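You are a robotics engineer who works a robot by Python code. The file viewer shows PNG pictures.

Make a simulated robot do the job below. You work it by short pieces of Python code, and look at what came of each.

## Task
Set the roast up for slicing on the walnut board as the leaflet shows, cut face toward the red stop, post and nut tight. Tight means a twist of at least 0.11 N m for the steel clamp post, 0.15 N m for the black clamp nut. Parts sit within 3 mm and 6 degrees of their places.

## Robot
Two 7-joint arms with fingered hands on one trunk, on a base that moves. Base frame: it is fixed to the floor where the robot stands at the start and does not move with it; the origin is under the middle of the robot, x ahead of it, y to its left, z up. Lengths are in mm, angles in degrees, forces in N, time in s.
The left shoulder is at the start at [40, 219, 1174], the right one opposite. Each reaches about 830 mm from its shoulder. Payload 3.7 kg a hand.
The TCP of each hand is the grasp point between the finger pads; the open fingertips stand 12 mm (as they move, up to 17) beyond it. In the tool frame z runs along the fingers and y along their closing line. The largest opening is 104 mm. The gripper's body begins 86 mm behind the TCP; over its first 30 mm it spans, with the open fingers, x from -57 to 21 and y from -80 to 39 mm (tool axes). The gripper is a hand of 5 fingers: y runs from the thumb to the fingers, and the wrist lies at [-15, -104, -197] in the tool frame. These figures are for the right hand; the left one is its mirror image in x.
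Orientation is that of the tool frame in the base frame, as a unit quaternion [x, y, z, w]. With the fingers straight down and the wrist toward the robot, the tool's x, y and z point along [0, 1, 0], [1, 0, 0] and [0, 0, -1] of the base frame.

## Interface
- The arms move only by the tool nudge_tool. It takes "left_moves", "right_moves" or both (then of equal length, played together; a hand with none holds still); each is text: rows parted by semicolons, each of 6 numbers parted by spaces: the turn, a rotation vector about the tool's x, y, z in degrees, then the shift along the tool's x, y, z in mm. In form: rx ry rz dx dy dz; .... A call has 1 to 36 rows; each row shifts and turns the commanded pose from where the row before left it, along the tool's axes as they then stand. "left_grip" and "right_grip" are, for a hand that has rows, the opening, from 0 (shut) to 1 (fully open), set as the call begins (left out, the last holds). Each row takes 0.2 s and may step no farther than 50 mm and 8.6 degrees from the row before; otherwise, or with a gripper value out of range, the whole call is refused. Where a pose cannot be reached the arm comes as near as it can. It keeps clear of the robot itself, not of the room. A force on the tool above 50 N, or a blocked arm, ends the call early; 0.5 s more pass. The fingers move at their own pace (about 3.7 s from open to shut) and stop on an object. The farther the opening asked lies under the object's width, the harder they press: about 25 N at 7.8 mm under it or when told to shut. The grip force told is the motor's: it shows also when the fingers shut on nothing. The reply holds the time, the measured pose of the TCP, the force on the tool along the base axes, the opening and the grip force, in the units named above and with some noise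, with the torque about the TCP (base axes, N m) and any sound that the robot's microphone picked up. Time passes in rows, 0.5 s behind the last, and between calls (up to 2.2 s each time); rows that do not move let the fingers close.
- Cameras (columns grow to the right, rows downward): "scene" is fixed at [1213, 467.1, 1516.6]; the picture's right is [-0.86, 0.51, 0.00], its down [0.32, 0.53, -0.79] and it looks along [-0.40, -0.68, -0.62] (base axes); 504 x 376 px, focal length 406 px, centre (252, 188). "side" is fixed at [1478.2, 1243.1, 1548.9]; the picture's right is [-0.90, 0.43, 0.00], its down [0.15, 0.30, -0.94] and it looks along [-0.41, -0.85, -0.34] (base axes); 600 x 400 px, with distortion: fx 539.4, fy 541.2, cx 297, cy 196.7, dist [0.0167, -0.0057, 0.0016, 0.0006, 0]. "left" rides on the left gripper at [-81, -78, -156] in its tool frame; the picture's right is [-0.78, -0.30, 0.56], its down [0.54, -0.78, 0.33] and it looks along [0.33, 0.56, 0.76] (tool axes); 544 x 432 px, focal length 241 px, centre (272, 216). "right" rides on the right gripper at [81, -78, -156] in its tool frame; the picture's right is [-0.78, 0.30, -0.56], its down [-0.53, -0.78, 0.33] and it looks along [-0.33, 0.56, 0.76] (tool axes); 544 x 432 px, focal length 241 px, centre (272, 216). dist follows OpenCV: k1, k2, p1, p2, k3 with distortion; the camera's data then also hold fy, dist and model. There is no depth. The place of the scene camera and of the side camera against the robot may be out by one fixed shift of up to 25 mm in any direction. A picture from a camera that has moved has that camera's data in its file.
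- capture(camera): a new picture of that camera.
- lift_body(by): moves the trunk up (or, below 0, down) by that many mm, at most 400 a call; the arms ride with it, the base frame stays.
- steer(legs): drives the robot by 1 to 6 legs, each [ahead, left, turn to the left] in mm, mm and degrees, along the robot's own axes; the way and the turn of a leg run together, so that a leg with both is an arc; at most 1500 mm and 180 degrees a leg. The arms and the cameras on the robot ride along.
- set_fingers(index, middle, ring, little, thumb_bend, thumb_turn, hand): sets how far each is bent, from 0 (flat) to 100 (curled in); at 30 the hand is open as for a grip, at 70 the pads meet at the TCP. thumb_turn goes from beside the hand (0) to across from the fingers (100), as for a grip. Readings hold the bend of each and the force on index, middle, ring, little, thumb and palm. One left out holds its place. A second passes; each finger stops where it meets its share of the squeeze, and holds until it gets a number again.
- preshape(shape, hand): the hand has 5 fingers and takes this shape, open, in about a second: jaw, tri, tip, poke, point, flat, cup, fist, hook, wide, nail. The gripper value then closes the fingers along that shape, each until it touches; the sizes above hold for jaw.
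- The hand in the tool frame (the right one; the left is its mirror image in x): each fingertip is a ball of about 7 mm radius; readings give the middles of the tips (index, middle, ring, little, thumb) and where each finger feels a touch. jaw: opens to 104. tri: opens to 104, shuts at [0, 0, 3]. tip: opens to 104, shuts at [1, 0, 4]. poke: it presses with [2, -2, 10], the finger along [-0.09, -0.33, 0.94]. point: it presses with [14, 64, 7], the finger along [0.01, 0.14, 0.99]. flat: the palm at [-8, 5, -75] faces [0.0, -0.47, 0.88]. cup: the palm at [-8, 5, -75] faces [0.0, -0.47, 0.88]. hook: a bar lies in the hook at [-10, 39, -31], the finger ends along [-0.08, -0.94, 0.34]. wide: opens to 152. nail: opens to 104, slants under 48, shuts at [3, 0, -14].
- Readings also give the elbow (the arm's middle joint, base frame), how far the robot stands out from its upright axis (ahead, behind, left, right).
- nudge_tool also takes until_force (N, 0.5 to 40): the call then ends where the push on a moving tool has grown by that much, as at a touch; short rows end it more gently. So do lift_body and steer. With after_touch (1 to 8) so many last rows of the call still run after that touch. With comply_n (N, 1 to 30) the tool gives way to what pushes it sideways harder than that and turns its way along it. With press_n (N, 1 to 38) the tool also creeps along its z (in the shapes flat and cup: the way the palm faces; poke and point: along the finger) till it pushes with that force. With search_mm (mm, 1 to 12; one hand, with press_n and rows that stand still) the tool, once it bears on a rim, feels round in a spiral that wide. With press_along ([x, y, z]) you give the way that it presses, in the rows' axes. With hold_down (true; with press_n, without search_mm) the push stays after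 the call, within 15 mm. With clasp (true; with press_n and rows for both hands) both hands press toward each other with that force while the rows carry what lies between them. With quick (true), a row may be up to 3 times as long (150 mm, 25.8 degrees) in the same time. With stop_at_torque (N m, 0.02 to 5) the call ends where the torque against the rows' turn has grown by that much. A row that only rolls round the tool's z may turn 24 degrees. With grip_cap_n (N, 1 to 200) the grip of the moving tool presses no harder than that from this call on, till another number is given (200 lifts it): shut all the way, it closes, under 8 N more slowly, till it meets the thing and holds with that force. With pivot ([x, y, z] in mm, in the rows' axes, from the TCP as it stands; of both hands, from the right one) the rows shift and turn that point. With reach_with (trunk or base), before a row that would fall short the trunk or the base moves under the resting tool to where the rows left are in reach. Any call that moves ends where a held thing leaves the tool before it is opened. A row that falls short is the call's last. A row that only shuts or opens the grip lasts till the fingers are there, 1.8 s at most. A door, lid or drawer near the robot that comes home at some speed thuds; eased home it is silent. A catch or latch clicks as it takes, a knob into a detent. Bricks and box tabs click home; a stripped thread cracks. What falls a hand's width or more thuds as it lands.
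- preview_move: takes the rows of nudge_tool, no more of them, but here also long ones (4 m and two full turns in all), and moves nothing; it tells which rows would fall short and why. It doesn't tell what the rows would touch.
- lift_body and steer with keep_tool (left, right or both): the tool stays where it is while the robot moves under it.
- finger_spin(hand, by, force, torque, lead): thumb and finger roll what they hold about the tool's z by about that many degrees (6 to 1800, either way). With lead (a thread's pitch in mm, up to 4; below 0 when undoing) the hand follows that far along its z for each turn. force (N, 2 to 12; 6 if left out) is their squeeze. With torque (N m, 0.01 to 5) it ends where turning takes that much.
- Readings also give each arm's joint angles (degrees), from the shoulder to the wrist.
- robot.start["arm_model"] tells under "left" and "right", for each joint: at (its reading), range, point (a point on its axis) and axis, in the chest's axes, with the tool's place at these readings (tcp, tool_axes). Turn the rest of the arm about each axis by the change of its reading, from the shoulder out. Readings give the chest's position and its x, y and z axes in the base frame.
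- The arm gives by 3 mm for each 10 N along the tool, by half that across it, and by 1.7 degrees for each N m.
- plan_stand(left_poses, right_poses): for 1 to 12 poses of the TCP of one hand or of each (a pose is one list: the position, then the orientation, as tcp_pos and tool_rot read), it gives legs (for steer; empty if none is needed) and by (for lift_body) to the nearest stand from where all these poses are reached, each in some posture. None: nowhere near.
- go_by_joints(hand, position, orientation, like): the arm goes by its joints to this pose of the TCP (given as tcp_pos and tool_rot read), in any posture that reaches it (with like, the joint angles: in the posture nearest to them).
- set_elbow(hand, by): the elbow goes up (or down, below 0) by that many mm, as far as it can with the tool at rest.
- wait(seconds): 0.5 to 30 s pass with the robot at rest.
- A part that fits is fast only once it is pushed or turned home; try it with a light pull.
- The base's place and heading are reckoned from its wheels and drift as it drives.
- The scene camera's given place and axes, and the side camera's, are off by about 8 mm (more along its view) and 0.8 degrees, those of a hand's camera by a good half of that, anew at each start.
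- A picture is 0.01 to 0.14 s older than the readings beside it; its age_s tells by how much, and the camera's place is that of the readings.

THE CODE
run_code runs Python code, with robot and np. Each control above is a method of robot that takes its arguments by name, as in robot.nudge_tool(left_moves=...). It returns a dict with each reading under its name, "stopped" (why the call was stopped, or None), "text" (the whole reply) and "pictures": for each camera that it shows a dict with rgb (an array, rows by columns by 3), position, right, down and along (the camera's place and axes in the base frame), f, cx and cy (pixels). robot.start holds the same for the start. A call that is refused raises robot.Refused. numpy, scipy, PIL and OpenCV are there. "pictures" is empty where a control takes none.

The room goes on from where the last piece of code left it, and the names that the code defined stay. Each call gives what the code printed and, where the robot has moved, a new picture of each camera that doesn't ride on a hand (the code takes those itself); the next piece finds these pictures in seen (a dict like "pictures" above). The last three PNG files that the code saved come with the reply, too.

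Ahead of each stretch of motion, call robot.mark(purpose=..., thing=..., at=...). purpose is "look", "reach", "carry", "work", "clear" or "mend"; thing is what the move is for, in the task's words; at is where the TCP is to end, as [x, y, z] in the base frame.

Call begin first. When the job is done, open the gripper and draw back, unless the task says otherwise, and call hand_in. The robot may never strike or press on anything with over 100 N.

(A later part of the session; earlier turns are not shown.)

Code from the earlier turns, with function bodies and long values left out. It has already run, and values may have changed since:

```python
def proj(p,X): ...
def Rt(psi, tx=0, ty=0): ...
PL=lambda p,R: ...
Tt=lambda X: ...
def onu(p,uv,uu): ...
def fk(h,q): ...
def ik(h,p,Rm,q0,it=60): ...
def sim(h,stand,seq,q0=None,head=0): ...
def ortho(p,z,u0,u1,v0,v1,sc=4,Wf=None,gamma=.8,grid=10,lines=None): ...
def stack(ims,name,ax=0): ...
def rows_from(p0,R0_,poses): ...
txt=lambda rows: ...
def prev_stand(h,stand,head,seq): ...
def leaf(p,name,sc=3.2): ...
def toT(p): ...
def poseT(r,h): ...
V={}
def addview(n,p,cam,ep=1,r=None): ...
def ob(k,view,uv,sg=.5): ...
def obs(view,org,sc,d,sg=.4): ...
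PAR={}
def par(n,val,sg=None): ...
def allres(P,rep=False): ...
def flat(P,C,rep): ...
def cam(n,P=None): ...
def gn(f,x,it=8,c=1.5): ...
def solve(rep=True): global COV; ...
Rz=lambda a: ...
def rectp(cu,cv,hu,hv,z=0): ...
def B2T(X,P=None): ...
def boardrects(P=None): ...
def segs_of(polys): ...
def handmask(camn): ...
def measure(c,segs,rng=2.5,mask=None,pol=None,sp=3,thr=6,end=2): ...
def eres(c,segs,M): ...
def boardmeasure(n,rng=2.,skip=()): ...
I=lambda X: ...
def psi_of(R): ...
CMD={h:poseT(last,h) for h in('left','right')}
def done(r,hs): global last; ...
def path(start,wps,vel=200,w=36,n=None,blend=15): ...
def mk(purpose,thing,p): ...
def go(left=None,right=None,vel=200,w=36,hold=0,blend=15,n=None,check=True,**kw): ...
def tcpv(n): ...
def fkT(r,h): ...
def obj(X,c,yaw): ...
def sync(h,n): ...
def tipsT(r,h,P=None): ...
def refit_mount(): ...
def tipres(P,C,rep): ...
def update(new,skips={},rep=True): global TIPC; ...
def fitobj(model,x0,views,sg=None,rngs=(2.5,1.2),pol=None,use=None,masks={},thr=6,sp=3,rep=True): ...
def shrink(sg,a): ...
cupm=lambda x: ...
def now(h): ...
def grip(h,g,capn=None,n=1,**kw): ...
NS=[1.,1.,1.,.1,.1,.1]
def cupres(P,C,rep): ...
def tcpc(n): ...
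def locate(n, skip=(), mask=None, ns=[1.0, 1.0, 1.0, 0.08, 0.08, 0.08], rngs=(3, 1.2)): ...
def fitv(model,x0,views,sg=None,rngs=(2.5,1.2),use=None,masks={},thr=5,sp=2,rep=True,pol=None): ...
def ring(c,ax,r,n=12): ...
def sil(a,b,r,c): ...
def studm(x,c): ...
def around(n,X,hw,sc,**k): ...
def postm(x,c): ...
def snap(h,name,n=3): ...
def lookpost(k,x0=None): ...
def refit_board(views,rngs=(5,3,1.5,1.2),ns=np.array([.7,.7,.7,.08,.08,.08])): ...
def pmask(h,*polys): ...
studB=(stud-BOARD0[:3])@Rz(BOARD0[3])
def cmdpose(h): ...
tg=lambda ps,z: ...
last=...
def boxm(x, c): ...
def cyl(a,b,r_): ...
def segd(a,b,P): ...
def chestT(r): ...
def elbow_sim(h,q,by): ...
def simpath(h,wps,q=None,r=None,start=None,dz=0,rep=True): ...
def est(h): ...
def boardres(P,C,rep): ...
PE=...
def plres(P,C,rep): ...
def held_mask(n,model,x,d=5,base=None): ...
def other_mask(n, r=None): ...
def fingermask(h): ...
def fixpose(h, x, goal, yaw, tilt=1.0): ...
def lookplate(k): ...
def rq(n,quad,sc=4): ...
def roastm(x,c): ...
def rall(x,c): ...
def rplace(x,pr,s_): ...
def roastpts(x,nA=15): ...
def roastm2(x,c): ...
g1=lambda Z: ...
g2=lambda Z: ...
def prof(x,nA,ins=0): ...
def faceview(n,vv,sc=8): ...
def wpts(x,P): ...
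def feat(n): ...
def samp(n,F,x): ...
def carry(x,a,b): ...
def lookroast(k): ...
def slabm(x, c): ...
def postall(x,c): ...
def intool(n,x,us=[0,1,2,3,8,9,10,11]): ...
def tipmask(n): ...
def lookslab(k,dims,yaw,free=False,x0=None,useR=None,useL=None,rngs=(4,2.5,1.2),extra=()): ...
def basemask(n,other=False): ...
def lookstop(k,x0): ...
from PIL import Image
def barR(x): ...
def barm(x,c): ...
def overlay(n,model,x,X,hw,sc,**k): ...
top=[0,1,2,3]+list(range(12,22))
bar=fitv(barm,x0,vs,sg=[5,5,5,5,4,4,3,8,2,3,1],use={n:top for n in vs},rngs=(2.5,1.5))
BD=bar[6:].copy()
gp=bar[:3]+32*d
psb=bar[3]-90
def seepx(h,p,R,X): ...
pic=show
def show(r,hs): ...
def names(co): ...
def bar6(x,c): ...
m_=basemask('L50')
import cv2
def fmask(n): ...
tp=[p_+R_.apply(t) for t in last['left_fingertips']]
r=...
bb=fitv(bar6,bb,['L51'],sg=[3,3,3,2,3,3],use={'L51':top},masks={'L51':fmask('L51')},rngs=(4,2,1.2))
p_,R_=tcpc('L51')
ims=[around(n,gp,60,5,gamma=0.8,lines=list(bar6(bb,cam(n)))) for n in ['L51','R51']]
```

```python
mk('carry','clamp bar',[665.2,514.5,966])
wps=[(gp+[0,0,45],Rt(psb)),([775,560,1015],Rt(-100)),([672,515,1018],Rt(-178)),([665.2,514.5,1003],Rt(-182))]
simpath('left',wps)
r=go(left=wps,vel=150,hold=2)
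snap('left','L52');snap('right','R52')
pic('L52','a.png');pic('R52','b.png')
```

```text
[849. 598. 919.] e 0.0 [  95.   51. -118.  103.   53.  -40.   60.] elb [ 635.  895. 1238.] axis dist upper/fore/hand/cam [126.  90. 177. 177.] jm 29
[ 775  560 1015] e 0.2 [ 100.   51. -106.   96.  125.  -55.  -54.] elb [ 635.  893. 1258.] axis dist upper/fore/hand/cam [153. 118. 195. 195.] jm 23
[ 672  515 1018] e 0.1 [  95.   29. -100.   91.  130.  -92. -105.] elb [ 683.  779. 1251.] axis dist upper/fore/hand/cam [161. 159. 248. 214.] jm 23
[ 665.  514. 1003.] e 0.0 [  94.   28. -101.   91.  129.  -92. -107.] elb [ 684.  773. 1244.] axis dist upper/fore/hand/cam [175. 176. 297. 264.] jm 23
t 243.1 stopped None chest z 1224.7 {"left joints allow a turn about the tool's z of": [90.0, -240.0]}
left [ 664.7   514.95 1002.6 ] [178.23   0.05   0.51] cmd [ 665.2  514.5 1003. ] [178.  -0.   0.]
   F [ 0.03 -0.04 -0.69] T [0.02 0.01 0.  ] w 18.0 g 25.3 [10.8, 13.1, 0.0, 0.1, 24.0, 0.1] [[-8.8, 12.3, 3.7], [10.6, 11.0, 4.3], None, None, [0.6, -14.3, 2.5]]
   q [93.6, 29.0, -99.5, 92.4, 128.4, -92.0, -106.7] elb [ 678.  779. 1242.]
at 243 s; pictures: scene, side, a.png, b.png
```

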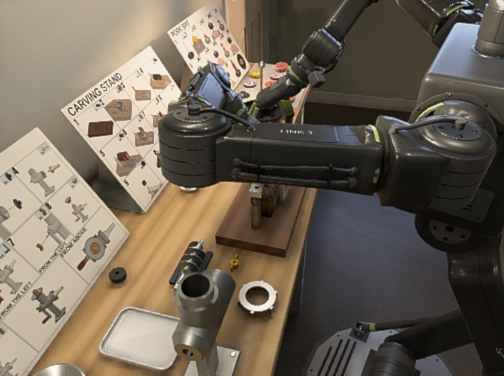

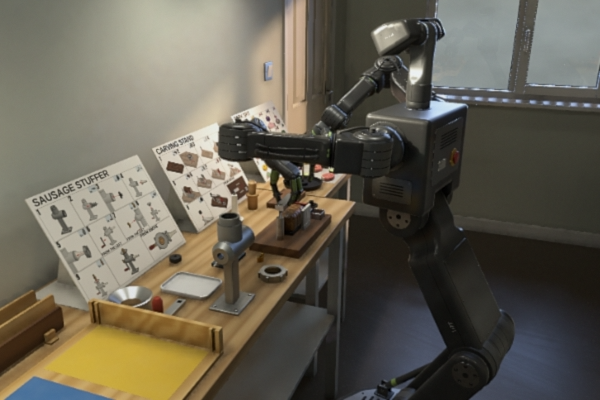

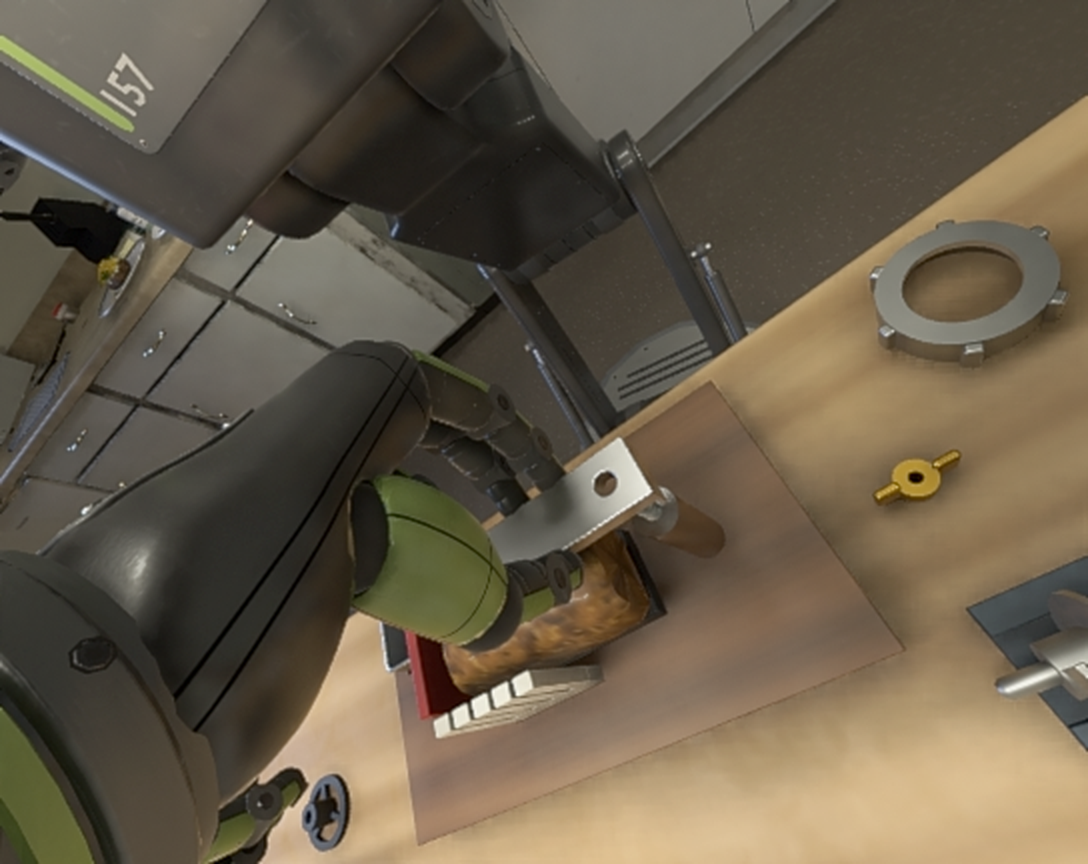

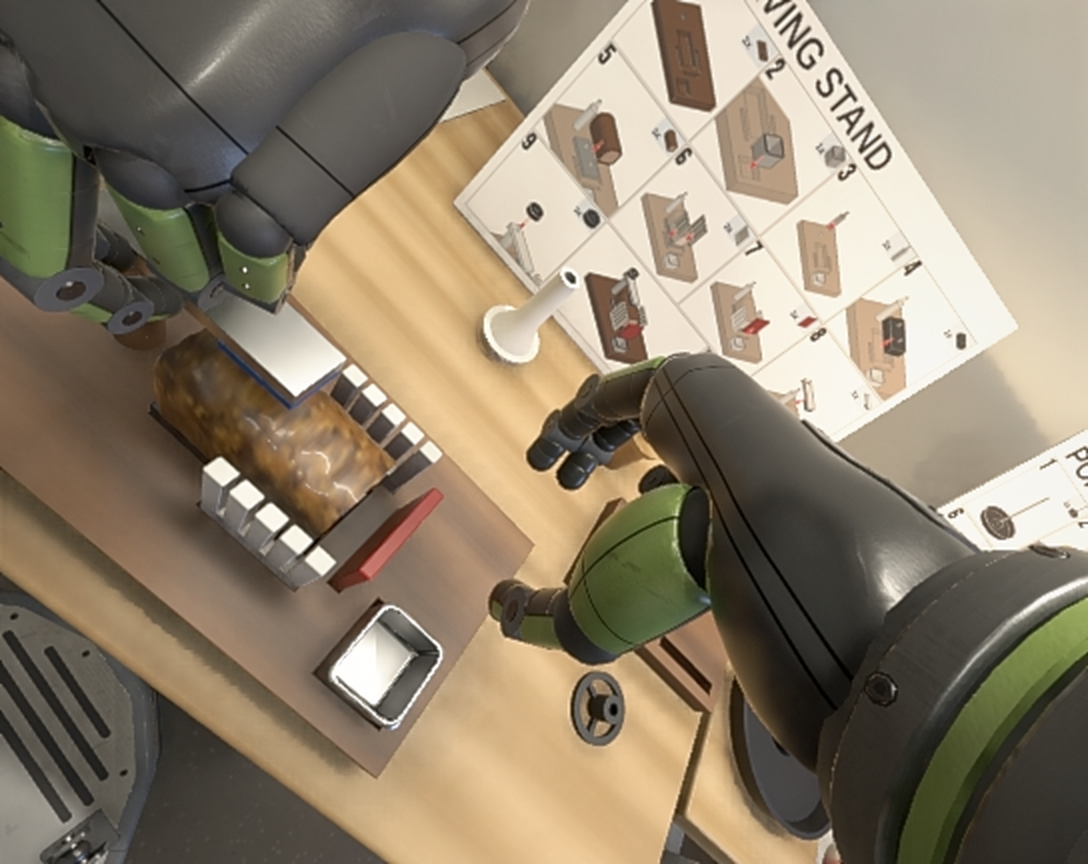

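```python
def polymask(m,*polys):
    m=m.copy()
    for q in polys: cv2.fillPoly(m,[(np.array(q)/2).astype(np.int32)],1)
    return m
mL=polymask(fmask('L52'),[[480,510],[625,425],[740,540],[680,620],[610,690],[430,750],[370,670]])
mR=polymask(fmask('R52'),[[0,0],[540,0],[460,110],[320,240],[360,350],[450,450],[450,500],[340,600],[290,600],[140,420],[100,350],[0,310]],[[310,675],[380,595],[450,650],[395,735]])
locate('L52',skip=(1,5),mask=mL);locate('R52',skip=(1,5),mask=mR)
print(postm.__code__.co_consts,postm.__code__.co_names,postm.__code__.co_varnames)
print(studB, B2T, 'PE' in globals() and PE)
hR=polymask(fmask('R52'),[[0,0],[540,0],[460,110],[320,240],[300,315],[260,322],[215,310],[190,325],[100,350],[0,310]])
b52=carry(bb,'L51','L52')
b52=fitv(bar6,b52,['L52','R52'],sg=[3,3,3,2,3,3],use={'L52':top,'R52':[0,1,2,3]},masks={'L52':fmask('L52'),'R52':hR},rngs=(4,2,1.2))
p_,R_=tcpc('L52');print(p_,R_.inv().apply(b52[:3]-p_),b52[3]-psi_of(R_)[0])
ims=[around('L52',b52[:3]-[0,0,20],50,6,gamma=0.8,lines=list(bar6(b52,cam('L52')))),around('R52',b52[:3]-[0,70,0],50,6,gamma=0.8,lines=list(bar6(b52,cam('R52'))))]
stack(ims,'a.png',1)
```

```text
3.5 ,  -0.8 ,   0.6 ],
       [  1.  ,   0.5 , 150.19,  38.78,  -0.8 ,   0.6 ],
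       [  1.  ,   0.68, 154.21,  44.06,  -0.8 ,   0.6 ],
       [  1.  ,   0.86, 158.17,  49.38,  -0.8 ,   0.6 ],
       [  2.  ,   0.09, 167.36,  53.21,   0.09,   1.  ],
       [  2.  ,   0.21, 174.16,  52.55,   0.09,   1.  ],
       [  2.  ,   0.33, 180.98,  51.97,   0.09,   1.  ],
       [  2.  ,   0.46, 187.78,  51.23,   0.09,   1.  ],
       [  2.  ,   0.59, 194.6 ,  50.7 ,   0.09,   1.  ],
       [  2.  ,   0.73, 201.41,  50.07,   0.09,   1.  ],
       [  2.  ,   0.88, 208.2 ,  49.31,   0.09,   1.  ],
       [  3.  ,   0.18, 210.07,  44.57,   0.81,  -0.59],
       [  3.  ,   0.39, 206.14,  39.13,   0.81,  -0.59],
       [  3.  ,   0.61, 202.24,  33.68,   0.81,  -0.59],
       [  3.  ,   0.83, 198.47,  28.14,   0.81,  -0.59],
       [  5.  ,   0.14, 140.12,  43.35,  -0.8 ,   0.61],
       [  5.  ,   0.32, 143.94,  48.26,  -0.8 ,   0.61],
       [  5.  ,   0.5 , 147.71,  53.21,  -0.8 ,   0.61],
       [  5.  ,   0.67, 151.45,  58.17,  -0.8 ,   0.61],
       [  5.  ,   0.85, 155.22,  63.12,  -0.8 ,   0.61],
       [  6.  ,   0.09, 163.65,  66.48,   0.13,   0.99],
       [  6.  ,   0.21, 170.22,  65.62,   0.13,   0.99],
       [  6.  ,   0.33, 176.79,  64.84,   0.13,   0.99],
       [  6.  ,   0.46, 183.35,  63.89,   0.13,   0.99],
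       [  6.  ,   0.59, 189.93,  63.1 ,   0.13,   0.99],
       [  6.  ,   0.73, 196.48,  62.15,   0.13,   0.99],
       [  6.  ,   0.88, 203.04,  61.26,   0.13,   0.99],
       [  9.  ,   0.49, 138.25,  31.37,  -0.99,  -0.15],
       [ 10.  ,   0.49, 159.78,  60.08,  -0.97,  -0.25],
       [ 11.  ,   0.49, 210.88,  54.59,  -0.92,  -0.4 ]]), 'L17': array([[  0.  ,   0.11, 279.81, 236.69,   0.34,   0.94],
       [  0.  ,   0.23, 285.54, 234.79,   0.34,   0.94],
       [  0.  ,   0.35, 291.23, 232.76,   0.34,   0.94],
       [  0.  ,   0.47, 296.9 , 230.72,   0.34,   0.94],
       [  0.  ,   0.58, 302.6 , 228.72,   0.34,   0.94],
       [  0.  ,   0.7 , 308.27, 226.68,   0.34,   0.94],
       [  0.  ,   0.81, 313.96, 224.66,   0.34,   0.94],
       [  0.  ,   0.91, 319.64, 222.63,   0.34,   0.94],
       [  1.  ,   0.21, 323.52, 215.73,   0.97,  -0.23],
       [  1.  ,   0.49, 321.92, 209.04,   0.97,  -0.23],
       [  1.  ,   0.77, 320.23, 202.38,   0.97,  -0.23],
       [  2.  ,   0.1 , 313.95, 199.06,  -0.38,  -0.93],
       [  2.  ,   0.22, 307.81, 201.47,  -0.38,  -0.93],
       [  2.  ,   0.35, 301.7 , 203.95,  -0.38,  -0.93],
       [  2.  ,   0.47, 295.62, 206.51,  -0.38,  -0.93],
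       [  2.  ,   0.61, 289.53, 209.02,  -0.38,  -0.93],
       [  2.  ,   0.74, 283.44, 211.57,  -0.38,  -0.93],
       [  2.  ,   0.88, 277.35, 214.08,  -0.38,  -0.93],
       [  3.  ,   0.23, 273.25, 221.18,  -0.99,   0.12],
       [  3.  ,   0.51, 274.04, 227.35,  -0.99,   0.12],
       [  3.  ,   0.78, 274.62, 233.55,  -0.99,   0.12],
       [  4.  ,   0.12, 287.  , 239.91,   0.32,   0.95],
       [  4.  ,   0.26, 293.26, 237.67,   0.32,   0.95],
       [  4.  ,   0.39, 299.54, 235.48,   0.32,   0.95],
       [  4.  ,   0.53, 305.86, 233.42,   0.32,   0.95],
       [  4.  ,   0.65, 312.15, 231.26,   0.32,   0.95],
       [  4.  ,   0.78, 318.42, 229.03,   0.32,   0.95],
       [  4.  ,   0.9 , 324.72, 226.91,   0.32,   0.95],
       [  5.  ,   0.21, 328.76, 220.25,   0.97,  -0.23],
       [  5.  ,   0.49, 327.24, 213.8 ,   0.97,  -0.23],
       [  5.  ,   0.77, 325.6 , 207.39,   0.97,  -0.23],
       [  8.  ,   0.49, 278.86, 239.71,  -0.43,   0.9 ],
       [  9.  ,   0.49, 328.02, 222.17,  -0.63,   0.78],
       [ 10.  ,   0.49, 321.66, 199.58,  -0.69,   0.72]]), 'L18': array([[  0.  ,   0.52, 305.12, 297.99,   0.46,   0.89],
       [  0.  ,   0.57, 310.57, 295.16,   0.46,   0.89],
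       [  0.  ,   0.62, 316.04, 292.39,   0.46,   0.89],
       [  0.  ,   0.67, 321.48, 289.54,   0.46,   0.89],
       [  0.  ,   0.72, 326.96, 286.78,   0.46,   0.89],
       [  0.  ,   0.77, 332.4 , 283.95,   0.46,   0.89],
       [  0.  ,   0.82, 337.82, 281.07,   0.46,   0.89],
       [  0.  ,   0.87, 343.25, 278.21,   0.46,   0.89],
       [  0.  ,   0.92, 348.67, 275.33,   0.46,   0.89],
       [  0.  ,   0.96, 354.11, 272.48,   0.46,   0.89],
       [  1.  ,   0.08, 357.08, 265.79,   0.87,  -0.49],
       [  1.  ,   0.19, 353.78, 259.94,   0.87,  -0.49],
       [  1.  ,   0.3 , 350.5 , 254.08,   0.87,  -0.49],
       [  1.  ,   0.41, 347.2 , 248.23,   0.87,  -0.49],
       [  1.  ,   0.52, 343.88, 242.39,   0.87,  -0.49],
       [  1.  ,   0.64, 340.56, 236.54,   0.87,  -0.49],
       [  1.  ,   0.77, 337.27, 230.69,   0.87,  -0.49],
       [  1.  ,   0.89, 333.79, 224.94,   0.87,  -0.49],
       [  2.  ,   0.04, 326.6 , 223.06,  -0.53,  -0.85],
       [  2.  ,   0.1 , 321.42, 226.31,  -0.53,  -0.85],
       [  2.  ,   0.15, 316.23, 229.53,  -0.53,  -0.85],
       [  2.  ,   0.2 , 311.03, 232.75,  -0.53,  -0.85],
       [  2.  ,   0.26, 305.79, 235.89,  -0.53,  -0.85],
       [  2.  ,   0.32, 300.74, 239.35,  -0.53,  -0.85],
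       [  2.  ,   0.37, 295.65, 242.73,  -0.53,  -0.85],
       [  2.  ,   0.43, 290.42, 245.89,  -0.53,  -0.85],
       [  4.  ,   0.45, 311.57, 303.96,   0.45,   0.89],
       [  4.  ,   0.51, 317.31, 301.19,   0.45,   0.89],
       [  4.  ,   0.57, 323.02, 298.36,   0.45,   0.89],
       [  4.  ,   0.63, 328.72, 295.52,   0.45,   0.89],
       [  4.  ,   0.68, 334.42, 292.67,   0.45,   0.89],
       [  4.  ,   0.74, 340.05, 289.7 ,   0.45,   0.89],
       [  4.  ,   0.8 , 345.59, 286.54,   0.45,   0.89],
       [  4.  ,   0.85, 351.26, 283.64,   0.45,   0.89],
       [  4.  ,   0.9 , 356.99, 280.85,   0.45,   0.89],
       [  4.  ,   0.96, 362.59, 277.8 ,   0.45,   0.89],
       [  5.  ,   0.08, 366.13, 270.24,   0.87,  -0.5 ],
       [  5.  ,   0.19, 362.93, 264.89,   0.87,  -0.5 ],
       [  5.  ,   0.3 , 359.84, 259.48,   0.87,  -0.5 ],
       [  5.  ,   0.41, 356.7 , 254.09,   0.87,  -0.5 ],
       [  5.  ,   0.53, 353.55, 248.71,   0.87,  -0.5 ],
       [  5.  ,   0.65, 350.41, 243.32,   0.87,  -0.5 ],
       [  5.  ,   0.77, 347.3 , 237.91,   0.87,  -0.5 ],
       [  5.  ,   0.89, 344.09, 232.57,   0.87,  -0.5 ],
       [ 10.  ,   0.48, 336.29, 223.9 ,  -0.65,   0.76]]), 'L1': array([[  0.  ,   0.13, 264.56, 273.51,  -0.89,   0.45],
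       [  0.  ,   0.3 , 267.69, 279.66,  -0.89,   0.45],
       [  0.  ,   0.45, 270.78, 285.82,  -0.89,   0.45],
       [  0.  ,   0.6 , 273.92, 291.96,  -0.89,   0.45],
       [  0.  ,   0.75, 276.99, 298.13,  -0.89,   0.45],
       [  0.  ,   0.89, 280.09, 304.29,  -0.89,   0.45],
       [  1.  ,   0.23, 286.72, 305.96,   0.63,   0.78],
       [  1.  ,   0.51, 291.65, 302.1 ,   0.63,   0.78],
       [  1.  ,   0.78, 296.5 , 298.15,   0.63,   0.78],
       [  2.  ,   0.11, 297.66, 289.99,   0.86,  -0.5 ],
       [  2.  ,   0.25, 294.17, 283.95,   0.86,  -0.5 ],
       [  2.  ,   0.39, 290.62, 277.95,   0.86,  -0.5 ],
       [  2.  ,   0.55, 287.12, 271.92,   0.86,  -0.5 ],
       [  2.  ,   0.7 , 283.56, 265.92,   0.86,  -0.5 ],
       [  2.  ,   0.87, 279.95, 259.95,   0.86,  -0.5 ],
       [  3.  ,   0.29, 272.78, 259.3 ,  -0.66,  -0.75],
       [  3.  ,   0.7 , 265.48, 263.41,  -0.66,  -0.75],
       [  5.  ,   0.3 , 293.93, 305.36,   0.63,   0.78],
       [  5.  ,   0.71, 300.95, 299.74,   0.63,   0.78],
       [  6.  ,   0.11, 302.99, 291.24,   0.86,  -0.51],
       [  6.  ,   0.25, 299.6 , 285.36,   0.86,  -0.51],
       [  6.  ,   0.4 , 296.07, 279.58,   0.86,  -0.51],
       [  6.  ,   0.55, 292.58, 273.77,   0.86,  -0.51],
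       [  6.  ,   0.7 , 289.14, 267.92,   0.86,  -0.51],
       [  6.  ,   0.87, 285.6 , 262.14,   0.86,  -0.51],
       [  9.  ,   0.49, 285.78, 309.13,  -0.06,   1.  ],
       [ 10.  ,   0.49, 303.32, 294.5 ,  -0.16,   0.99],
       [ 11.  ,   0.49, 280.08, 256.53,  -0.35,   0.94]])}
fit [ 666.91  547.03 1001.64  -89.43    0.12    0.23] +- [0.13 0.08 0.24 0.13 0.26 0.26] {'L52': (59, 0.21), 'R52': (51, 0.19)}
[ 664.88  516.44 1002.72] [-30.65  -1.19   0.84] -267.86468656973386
at 243 s; pictures: a.png
```

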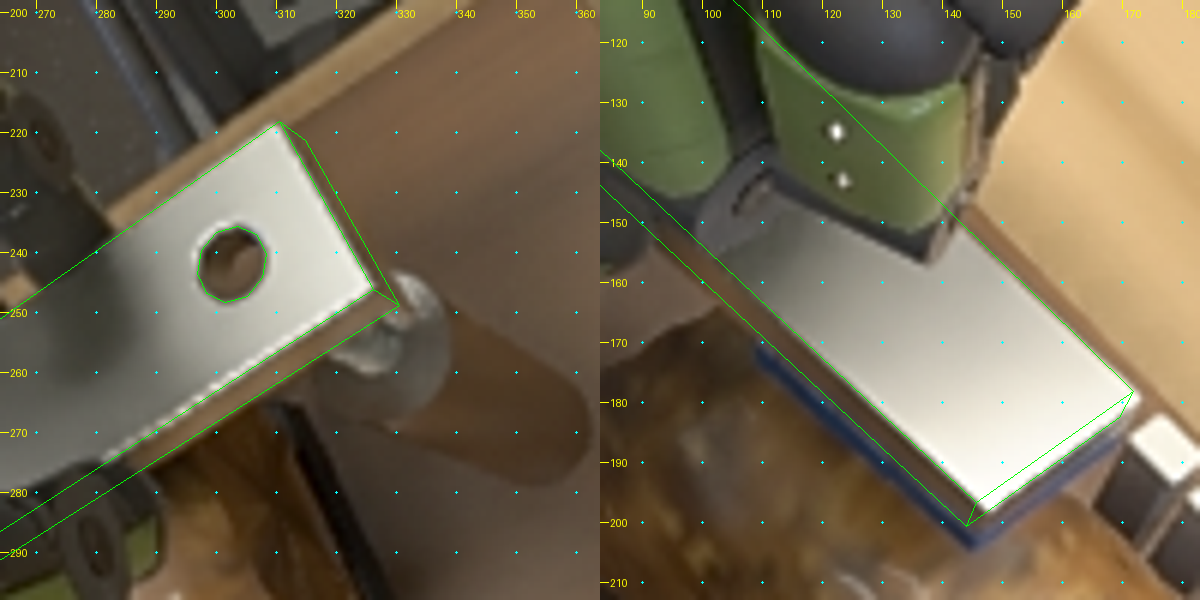

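```python
print(PAR['n_L52'],PAR['n_R52'])
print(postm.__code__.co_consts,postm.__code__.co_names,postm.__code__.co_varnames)
print(np.array(sil(np.array([0,0,0.]),np.array([0,0,10.]),4,cam('L52'))))
Z_=np.array([0,0,1.])
def pm(x,c):
    s_=np.array(x[:3]); ax=np.array([x[6],x[7],1.])
    return np.concatenate([ring(s_,Z_,x[3],12),np.array(sil(s_-66*ax,s_-ax,x[3],c)),np.array(sil(s_+2*ax,s_+(x[5]-2)*ax,x[4],c))])
pp=fitv(pm,[668.7,546.4,958.2,11,3.9,24,0,0],['R50','L49','L52'],sg=[3,3,2,1,1,0.1,0.01,0.01],masks={'L52':held_mask('L52',bar6,b52,3)})
pp2=fitv(pm,pp,['R50','L49'],sg=[3,3,2,1,1,0.1,0.01,0.01])
ims=[around(n,pp[:3],40,6,gamma=0.8,lines=list(pm(pp,cam(n)))+list(ring(pp[:3]+[0,0,24],Z_,3,8))) for n in ['R50','L49','L52']]
stack(ims,'a.png',1)
b7=fitv(lambda x,c:barm(np.r_[x[:6],BD[0],x[6],BD[2:]],c),np.r_[b52,96.3],['L52','R52'],sg=[3,3,3,2,3,3,2],use={'L52':top,'R52':[0,1,2,3]},masks={'L52':fmask('L52'),'R52':hR},rngs=(1.5,1.2))
b8=fitv(lambda x,c:barm(np.r_[x[:6],x[8],x[6],x[7],8,x[9]],c),np.r_[b7,12.8,13.9,4.6],['L52','R52'],sg=[3,3,3,2,3,3,2,0.3,0.3,0.3],use={'L52':top,'R52':[0,1,2,3]},masks={'L52':fmask('L52'),'R52':hR},rngs=(1.5,1.2))
```

```text
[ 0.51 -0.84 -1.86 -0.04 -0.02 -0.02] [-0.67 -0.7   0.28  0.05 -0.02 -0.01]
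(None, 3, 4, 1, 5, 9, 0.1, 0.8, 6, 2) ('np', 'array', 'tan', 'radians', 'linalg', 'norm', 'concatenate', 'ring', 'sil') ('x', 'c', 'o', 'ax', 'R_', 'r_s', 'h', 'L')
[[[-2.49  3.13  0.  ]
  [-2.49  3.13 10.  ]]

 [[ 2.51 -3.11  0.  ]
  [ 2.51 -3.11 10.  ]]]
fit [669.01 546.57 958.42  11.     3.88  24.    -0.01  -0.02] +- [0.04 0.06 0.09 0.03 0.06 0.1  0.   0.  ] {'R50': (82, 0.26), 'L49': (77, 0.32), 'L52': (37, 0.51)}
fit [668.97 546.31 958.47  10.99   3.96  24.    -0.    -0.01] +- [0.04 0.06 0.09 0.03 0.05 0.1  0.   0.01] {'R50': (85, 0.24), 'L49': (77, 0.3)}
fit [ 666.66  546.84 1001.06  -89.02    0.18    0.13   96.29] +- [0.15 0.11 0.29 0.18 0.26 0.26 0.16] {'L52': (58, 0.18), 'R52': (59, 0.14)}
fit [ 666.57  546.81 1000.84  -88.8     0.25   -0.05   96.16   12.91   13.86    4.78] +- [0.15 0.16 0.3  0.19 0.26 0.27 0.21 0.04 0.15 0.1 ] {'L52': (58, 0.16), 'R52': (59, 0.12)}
at 243 s; pictures: a.png
```

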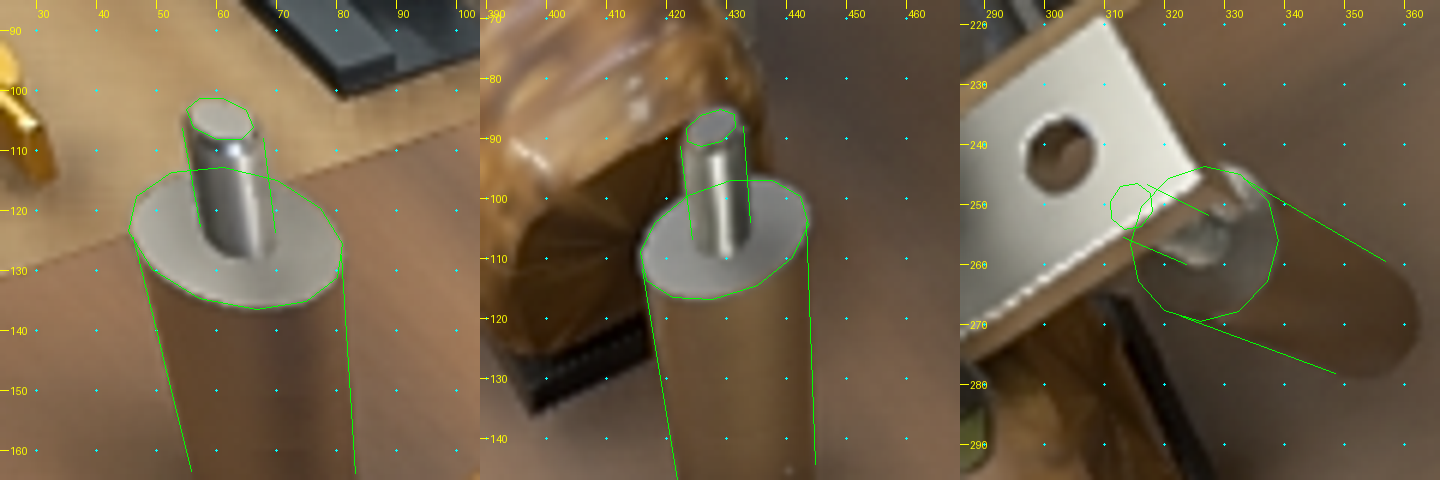

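```python
post=np.array([668.9,546.5,958.4])
def pm2(x,c): return pm([x[0],x[1],958.4,11,3.95,24,0,0],c)
q_=fitv(pm2,post[:2],['L52'],masks={'L52':held_mask('L52',bar6,b52,4)})
BD=np.array([13.9,96.1,12.9,8,4.7]); b52=b7[:6]
tgt=fixpose('left',b52,[post[0],post[1],993.5],-90.7)
print(tgt[0],psi_of(tgt[1]))
r=go(left=[tgt],vel=25,hold=2)
def lookbar(k,x0):
    L_,R_n='L%d'%k,'R%d'%k
    snap('left',L_);snap('right',R_n)
    par('n_'+L_,PAR['n_L52'].copy(),NS);par('n_'+R_n,PAR['n_R52'].copy(),NS)
    pic(L_,'b.png');pic(R_n,'c.png')
lookbar(53,b52)
```

```text
fit [668.69 547.25] +- [0.11 0.09] {'L52': (34, 0.31)}
[666.49 514.21 995.36] [176.32   0.18  -0.13]
t 244.2 stopped None chest z 1224.7 {"left joints allow a turn about the tool's z of": [90.0, -240.0]}
left [666.85 513.58 994.5 ] [176.42   0.18   0.19] cmd [666.49 514.21 995.36] [176.32   0.18  -0.13]
   F [ 0.23 -0.39 -0.61] T [ 0.01  0.01 -0.01] w 18.1 g 24.6 [9.9, 14.5, 0.0, 0.0, 24.4, 0.1] [[-8.8, 11.8, 4.0], [10.3, 10.7, 4.4], None, None, [1.3, -13.8, 2.5]]
   q [92.9, 28.2, -99.7, 91.7, 127.3, -92.5, -108.1] elb [ 681.  771. 1236.]
at 244 s; pictures: scene, side, b.png, c.png
```

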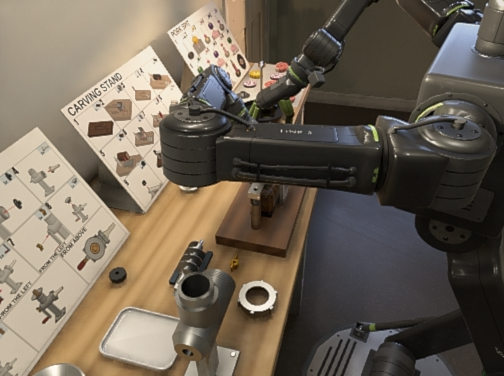

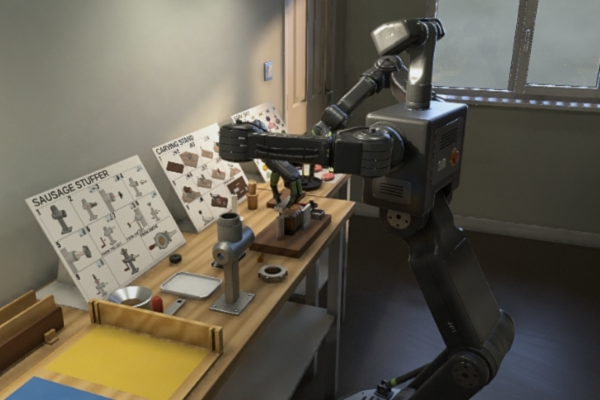

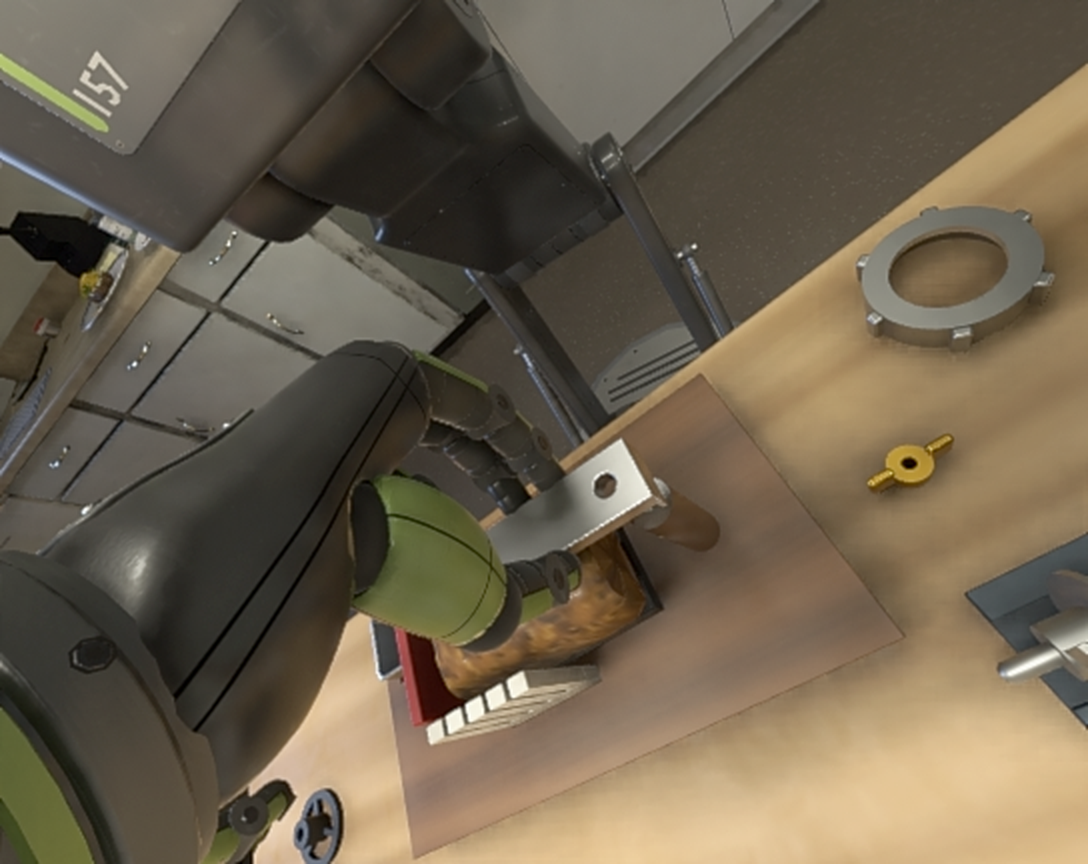

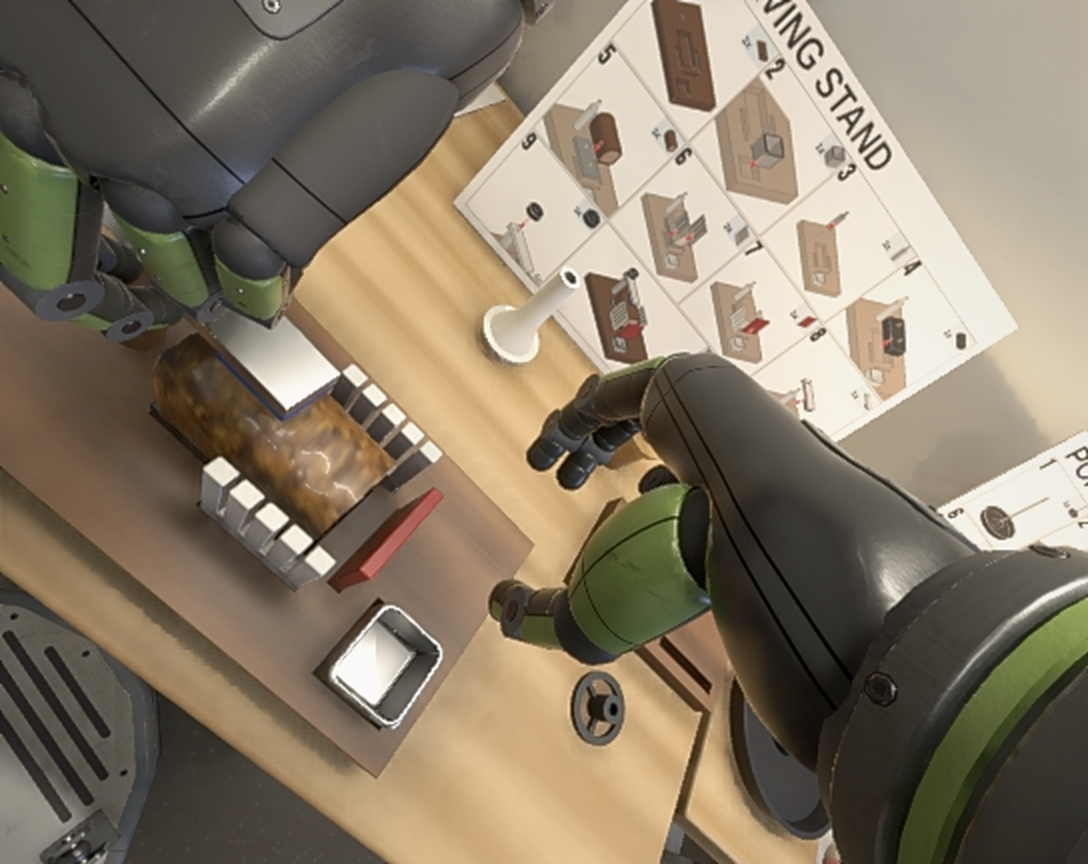

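```python
locate('L53',skip=(1,5),mask=mL);locate('R53',skip=(1,5),mask=mR)
hR=polymask(fmask('R53'),[[0,0],[540,0],[460,110],[320,240],[292,325],[265,336],[220,325],[190,335],[100,360],[0,320]])
b53=carry(b52,'L52','L53');print(b53)
b53=fitv(bar6,b53,['L53','R53'],sg=[3,3,3,2,3,3],use={'L53':top,'R53':[0,1,2,3]},masks={'L53':fmask('L53'),'R53':hR},rngs=(3,1.2))
q_=fitv(pm2,post[:2],['L53'],masks={'L53':held_mask('L53',bar6,b53,4)})
ims=[around('L53',b53[:3]-[0,0,20],40,7,gamma=0.8,lines=list(bar6(b53,cam('L53')))+list(pm2(post,cam('L53')))),around('R53',b53[:3]-[0,70,0],40,7,gamma=0.8,lines=list(bar6(b53,cam('R53'))))]
stack(ims,'a.png',1)
```

```text
L53 n [-0.18 -0.89 -1.41 -0.04 -0.04 -0.01] 182 rms 0.44 tcp [665.78 515.41 995.92] [176.66   0.24   0.2 ]
R53 n [-0.68 -0.88  0.1   0.04 -0.03 -0.  ] 128 rms 0.16 tcp [ 681.48  350.74 1019.4 ] [14.84 -0.04  0.03]
[668.51 545.75 994.4  -90.8   -0.14  -0.12]
fit [669.08 545.43 994.26 -92.21   0.2   -0.18] +- [0.12 0.07 0.22 0.11 0.26 0.26] {'L53': (60, 0.13), 'R53': (60, 0.19)}
fit [668.65 547.17] +- [0.11 0.09] {'L53': (37, 0.39)}
at 244 s; pictures: a.png
```

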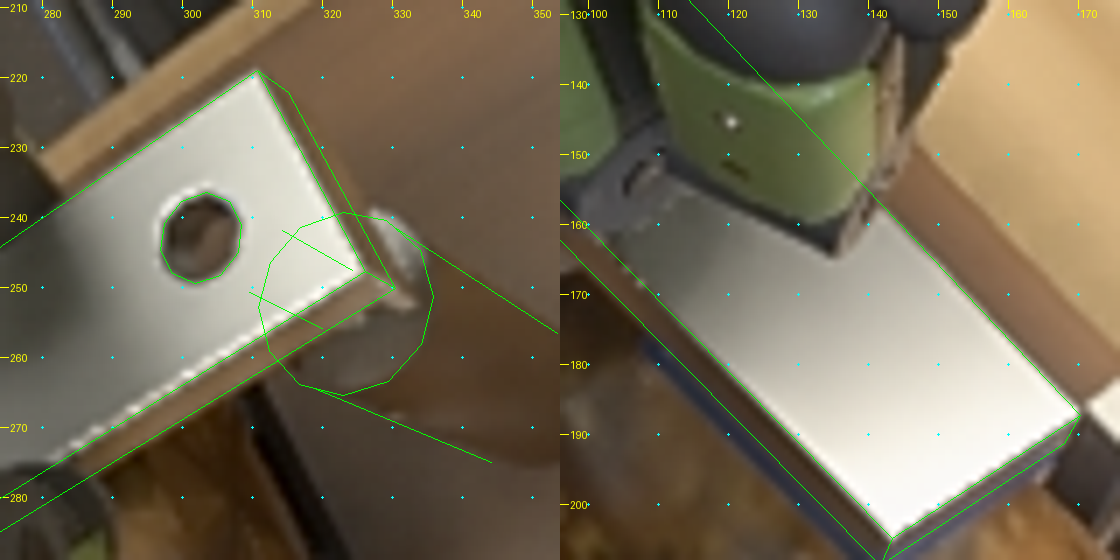

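```python
t1=fixpose('left',b53,[668.8,546.8,992.0],-91.2,0)
t2=(t1[0]+[0,0,-16],t1[1])
r=go(left=[t1,t2],vel=12,blend=1,until_force=2.5,hold=2)
lookbar(54,b53)
locate('L54',skip=(1,5),mask=mL);locate('R54',skip=(1,5),mask=mR)
hR=polymask(fmask('R54'),[[0,0],[540,0],[460,140],[320,270],[292,345],[265,362],[220,352],[190,360],[100,380],[0,350]])
b54=carry(b53,'L53','L54');print(b54)
b54=fitv(bar6,b54,['L54','R54'],sg=[3,3,3,2,3,3],use={'L54':[0,1,2,3],'R54':[0,1,2,3]},masks={'L54':fmask('L54'),'R54':hR},rngs=(3,1.2))
ims=[around('L54',b54[:3]-[0,0,20],40,7,gamma=0.8,lines=list(bar6(b54,cam('L54')))[:4]),around('R54',b54[:3]-[0,70,0],40,7,gamma=0.8,lines=list(bar6(b54,cam('R54'))))]
stack(ims,'a.png',1)
```

```text
t 246.8 stopped None chest z 1224.7 {"left joints allow a turn about the tool's z of": [90.0, -240.0]}
left [666.16 516.75 978.1 ] [177.36   0.28   0.23] cmd [666.76 515.54 977.1 ] [177.33   0.18  -0.13]
   F [-0.77  1.91 -0.11] T [0.07 0.   0.  ] w 17.7 g 24.9 [10.4, 13.8, 0.0, 0.1, 23.5, 0.0] [[-8.8, 11.3, 3.6], [11.5, 11.2, 3.4], None, None, [1.8, -14.7, 2.5]]
   q [90.9, 28.3, -100.2, 91.3, 125.7, -91.2, -108.4] elb [ 681.  773. 1226.]
L54 n [ 0.36 -1.61 -0.67 -0.03 -0.04 -0.01] 199 rms 0.38 tcp [666.27 517.39 978.19] [177.55   0.17   0.06]
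R54 n [-0.7  -0.58  0.36  0.05 -0.02 -0.01] 129 rms 0.17 tcp [ 681.54  350.93 1019.12] [14.85 -0.04  0.  ]
[669.1  547.46 976.6  -91.31   0.27  -0.32]
fit [669.37 546.18 976.68 -91.3    0.97  -0.5 ] +- [0.18 0.12 0.39 0.12 0.48 0.46] {'L54': (48, 0.08), 'R54': (52, 0.1)}
at 247 s; pictures: scene, side, b.png, c.png, a.png
```

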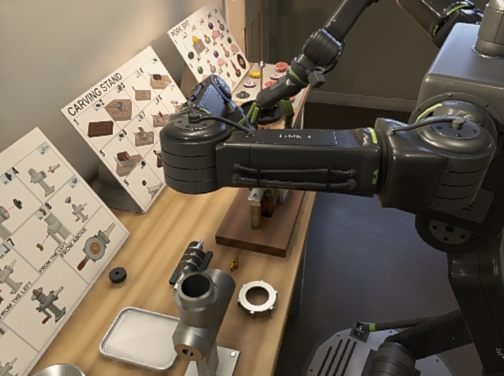

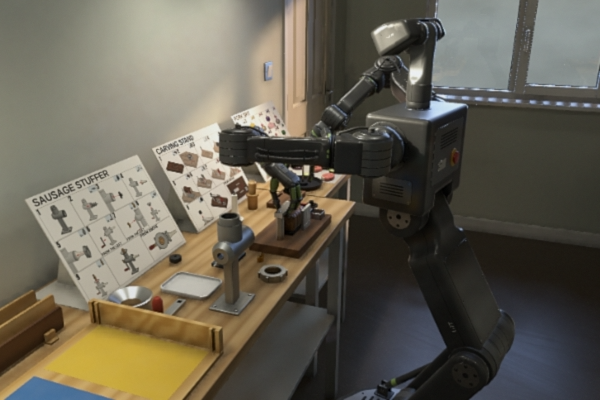

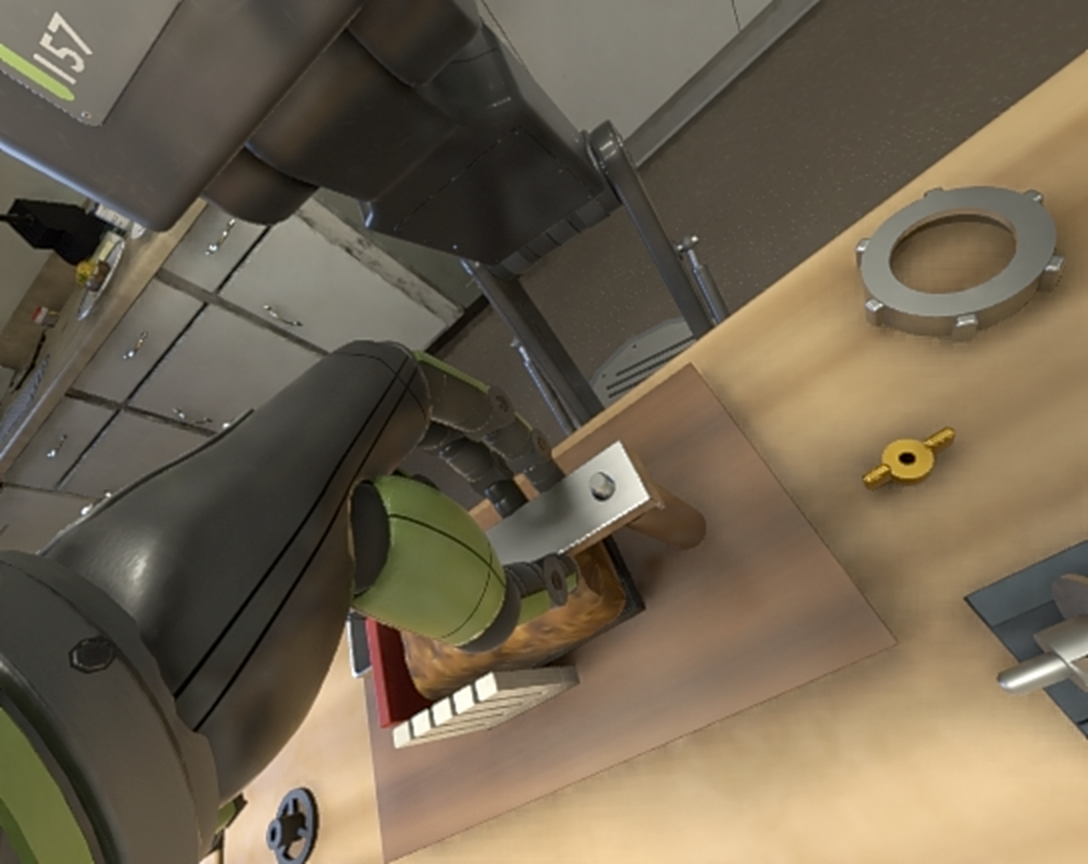

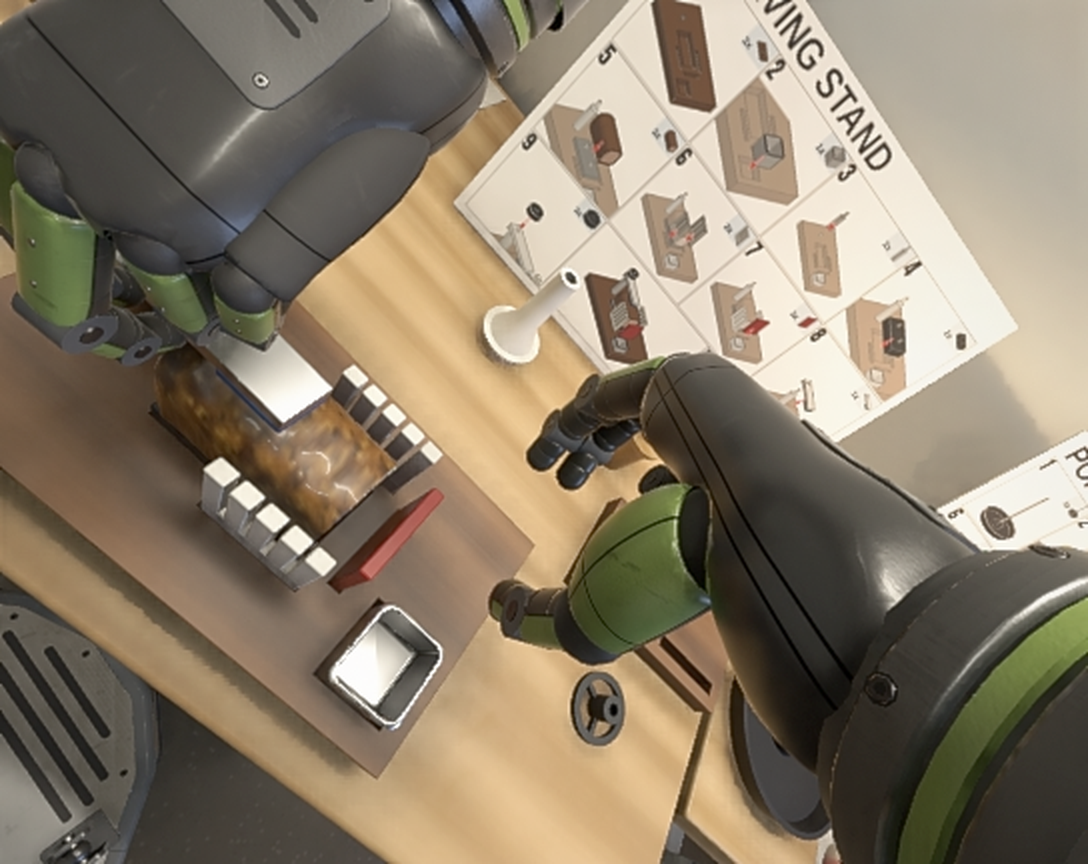

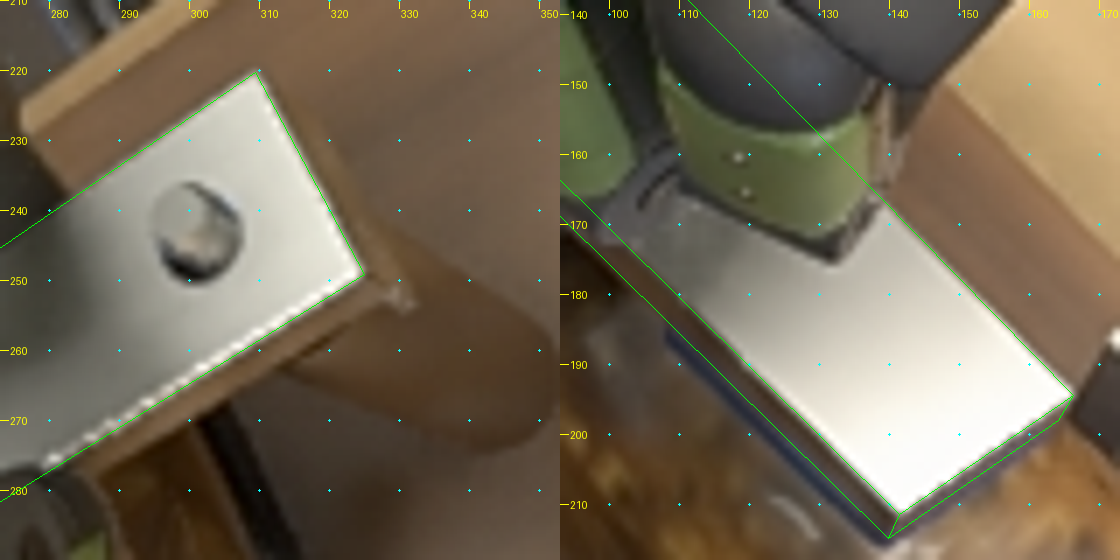

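```python
p0,R0_=CMD['left']
r=go(left=[(p0+[-0.3,0.7,-3],R0_),(p0+[-0.3,0.7,-12],R0_)],vel=10,blend=1,until_force=3,hold=2)
lookbar(55,b54)
locate('L55',skip=(1,5),mask=mL);locate('R55',skip=(1,5),mask=mR)
hR=polymask(fmask('R55'),[[0,0],[540,0],[460,160],[320,290],[285,355],[265,378],[220,368],[190,375],[100,390],[0,370]])
b55=carry(b54,'L54','L55');print(b55)
b55=fitv(bar6,b55,['L55','R55'],sg=[3,3,3,2,3,3],use={'L55':[0,1,2,3],'R55':[0,1,2,3]},masks={'L55':fmask('L55'),'R55':hR},rngs=(3,1.2))
ims=[around('L55',b55[:3]-[0,0,20],40,7,gamma=0.8,lines=list(bar6(b55,cam('L55')))[:4]),around('R55',b55[:3]-[0,70,0],40,7,gamma=0.8,lines=list(bar6(b55,cam('R55'))))]
stack(ims,'a.png',1)
```

```text
t 248.9 stopped stopped in row 8 (left hand): the force on the tool changed by as much as was asked; the commanded pose now lies on the row's line, as far along as the tool got chest z 1224.5 {"left joints allow a turn about the tool's z of": [90.0, -240.0]}
left [665.9  515.61 968.5 ] [177.51   0.17   0.19] cmd [666.46 516.24 965.1 ] [177.33   0.18  -0.13]
   F [-2.48  0.17  0.1 ] T [-0.    0.03  0.13] w 17.1 g 24.7 [9.4, 16.2, 0.0, 0.0, 22.3, 0.1] [[-8.0, 11.6, 4.0], [6.3, 11.2, 4.3], None, None, [2.2, -14.9, 3.9]]
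   q [89.8, 28.3, -100.3, 91.0, 124.9, -90.6, -108.8] elb [ 681.  770. 1220.]
L55 n [ 0.33 -1.23 -1.51 -0.06 -0.05 -0.06] 201 rms 0.39 tcp [665.28 516.89 969.35] [177.56   0.15   0.14]
R55 n [-0.65 -0.89  0.05  0.04 -0.03 -0.  ] 128 rms 0.16 tcp [ 681.19  350.46 1019.45] [14.83 -0.05  0.04]
[668.37 545.68 967.8  -91.29   1.    -0.43]
fit [669.74 546.26 969.11 -94.13   2.48  -0.12] +- [0.18 0.12 0.35 0.13 0.53 0.41] {'L55': (51, 0.14), 'R55': (44, 0.69)}
at 249 s; pictures: scene, side, b.png, c.png, a.png
```

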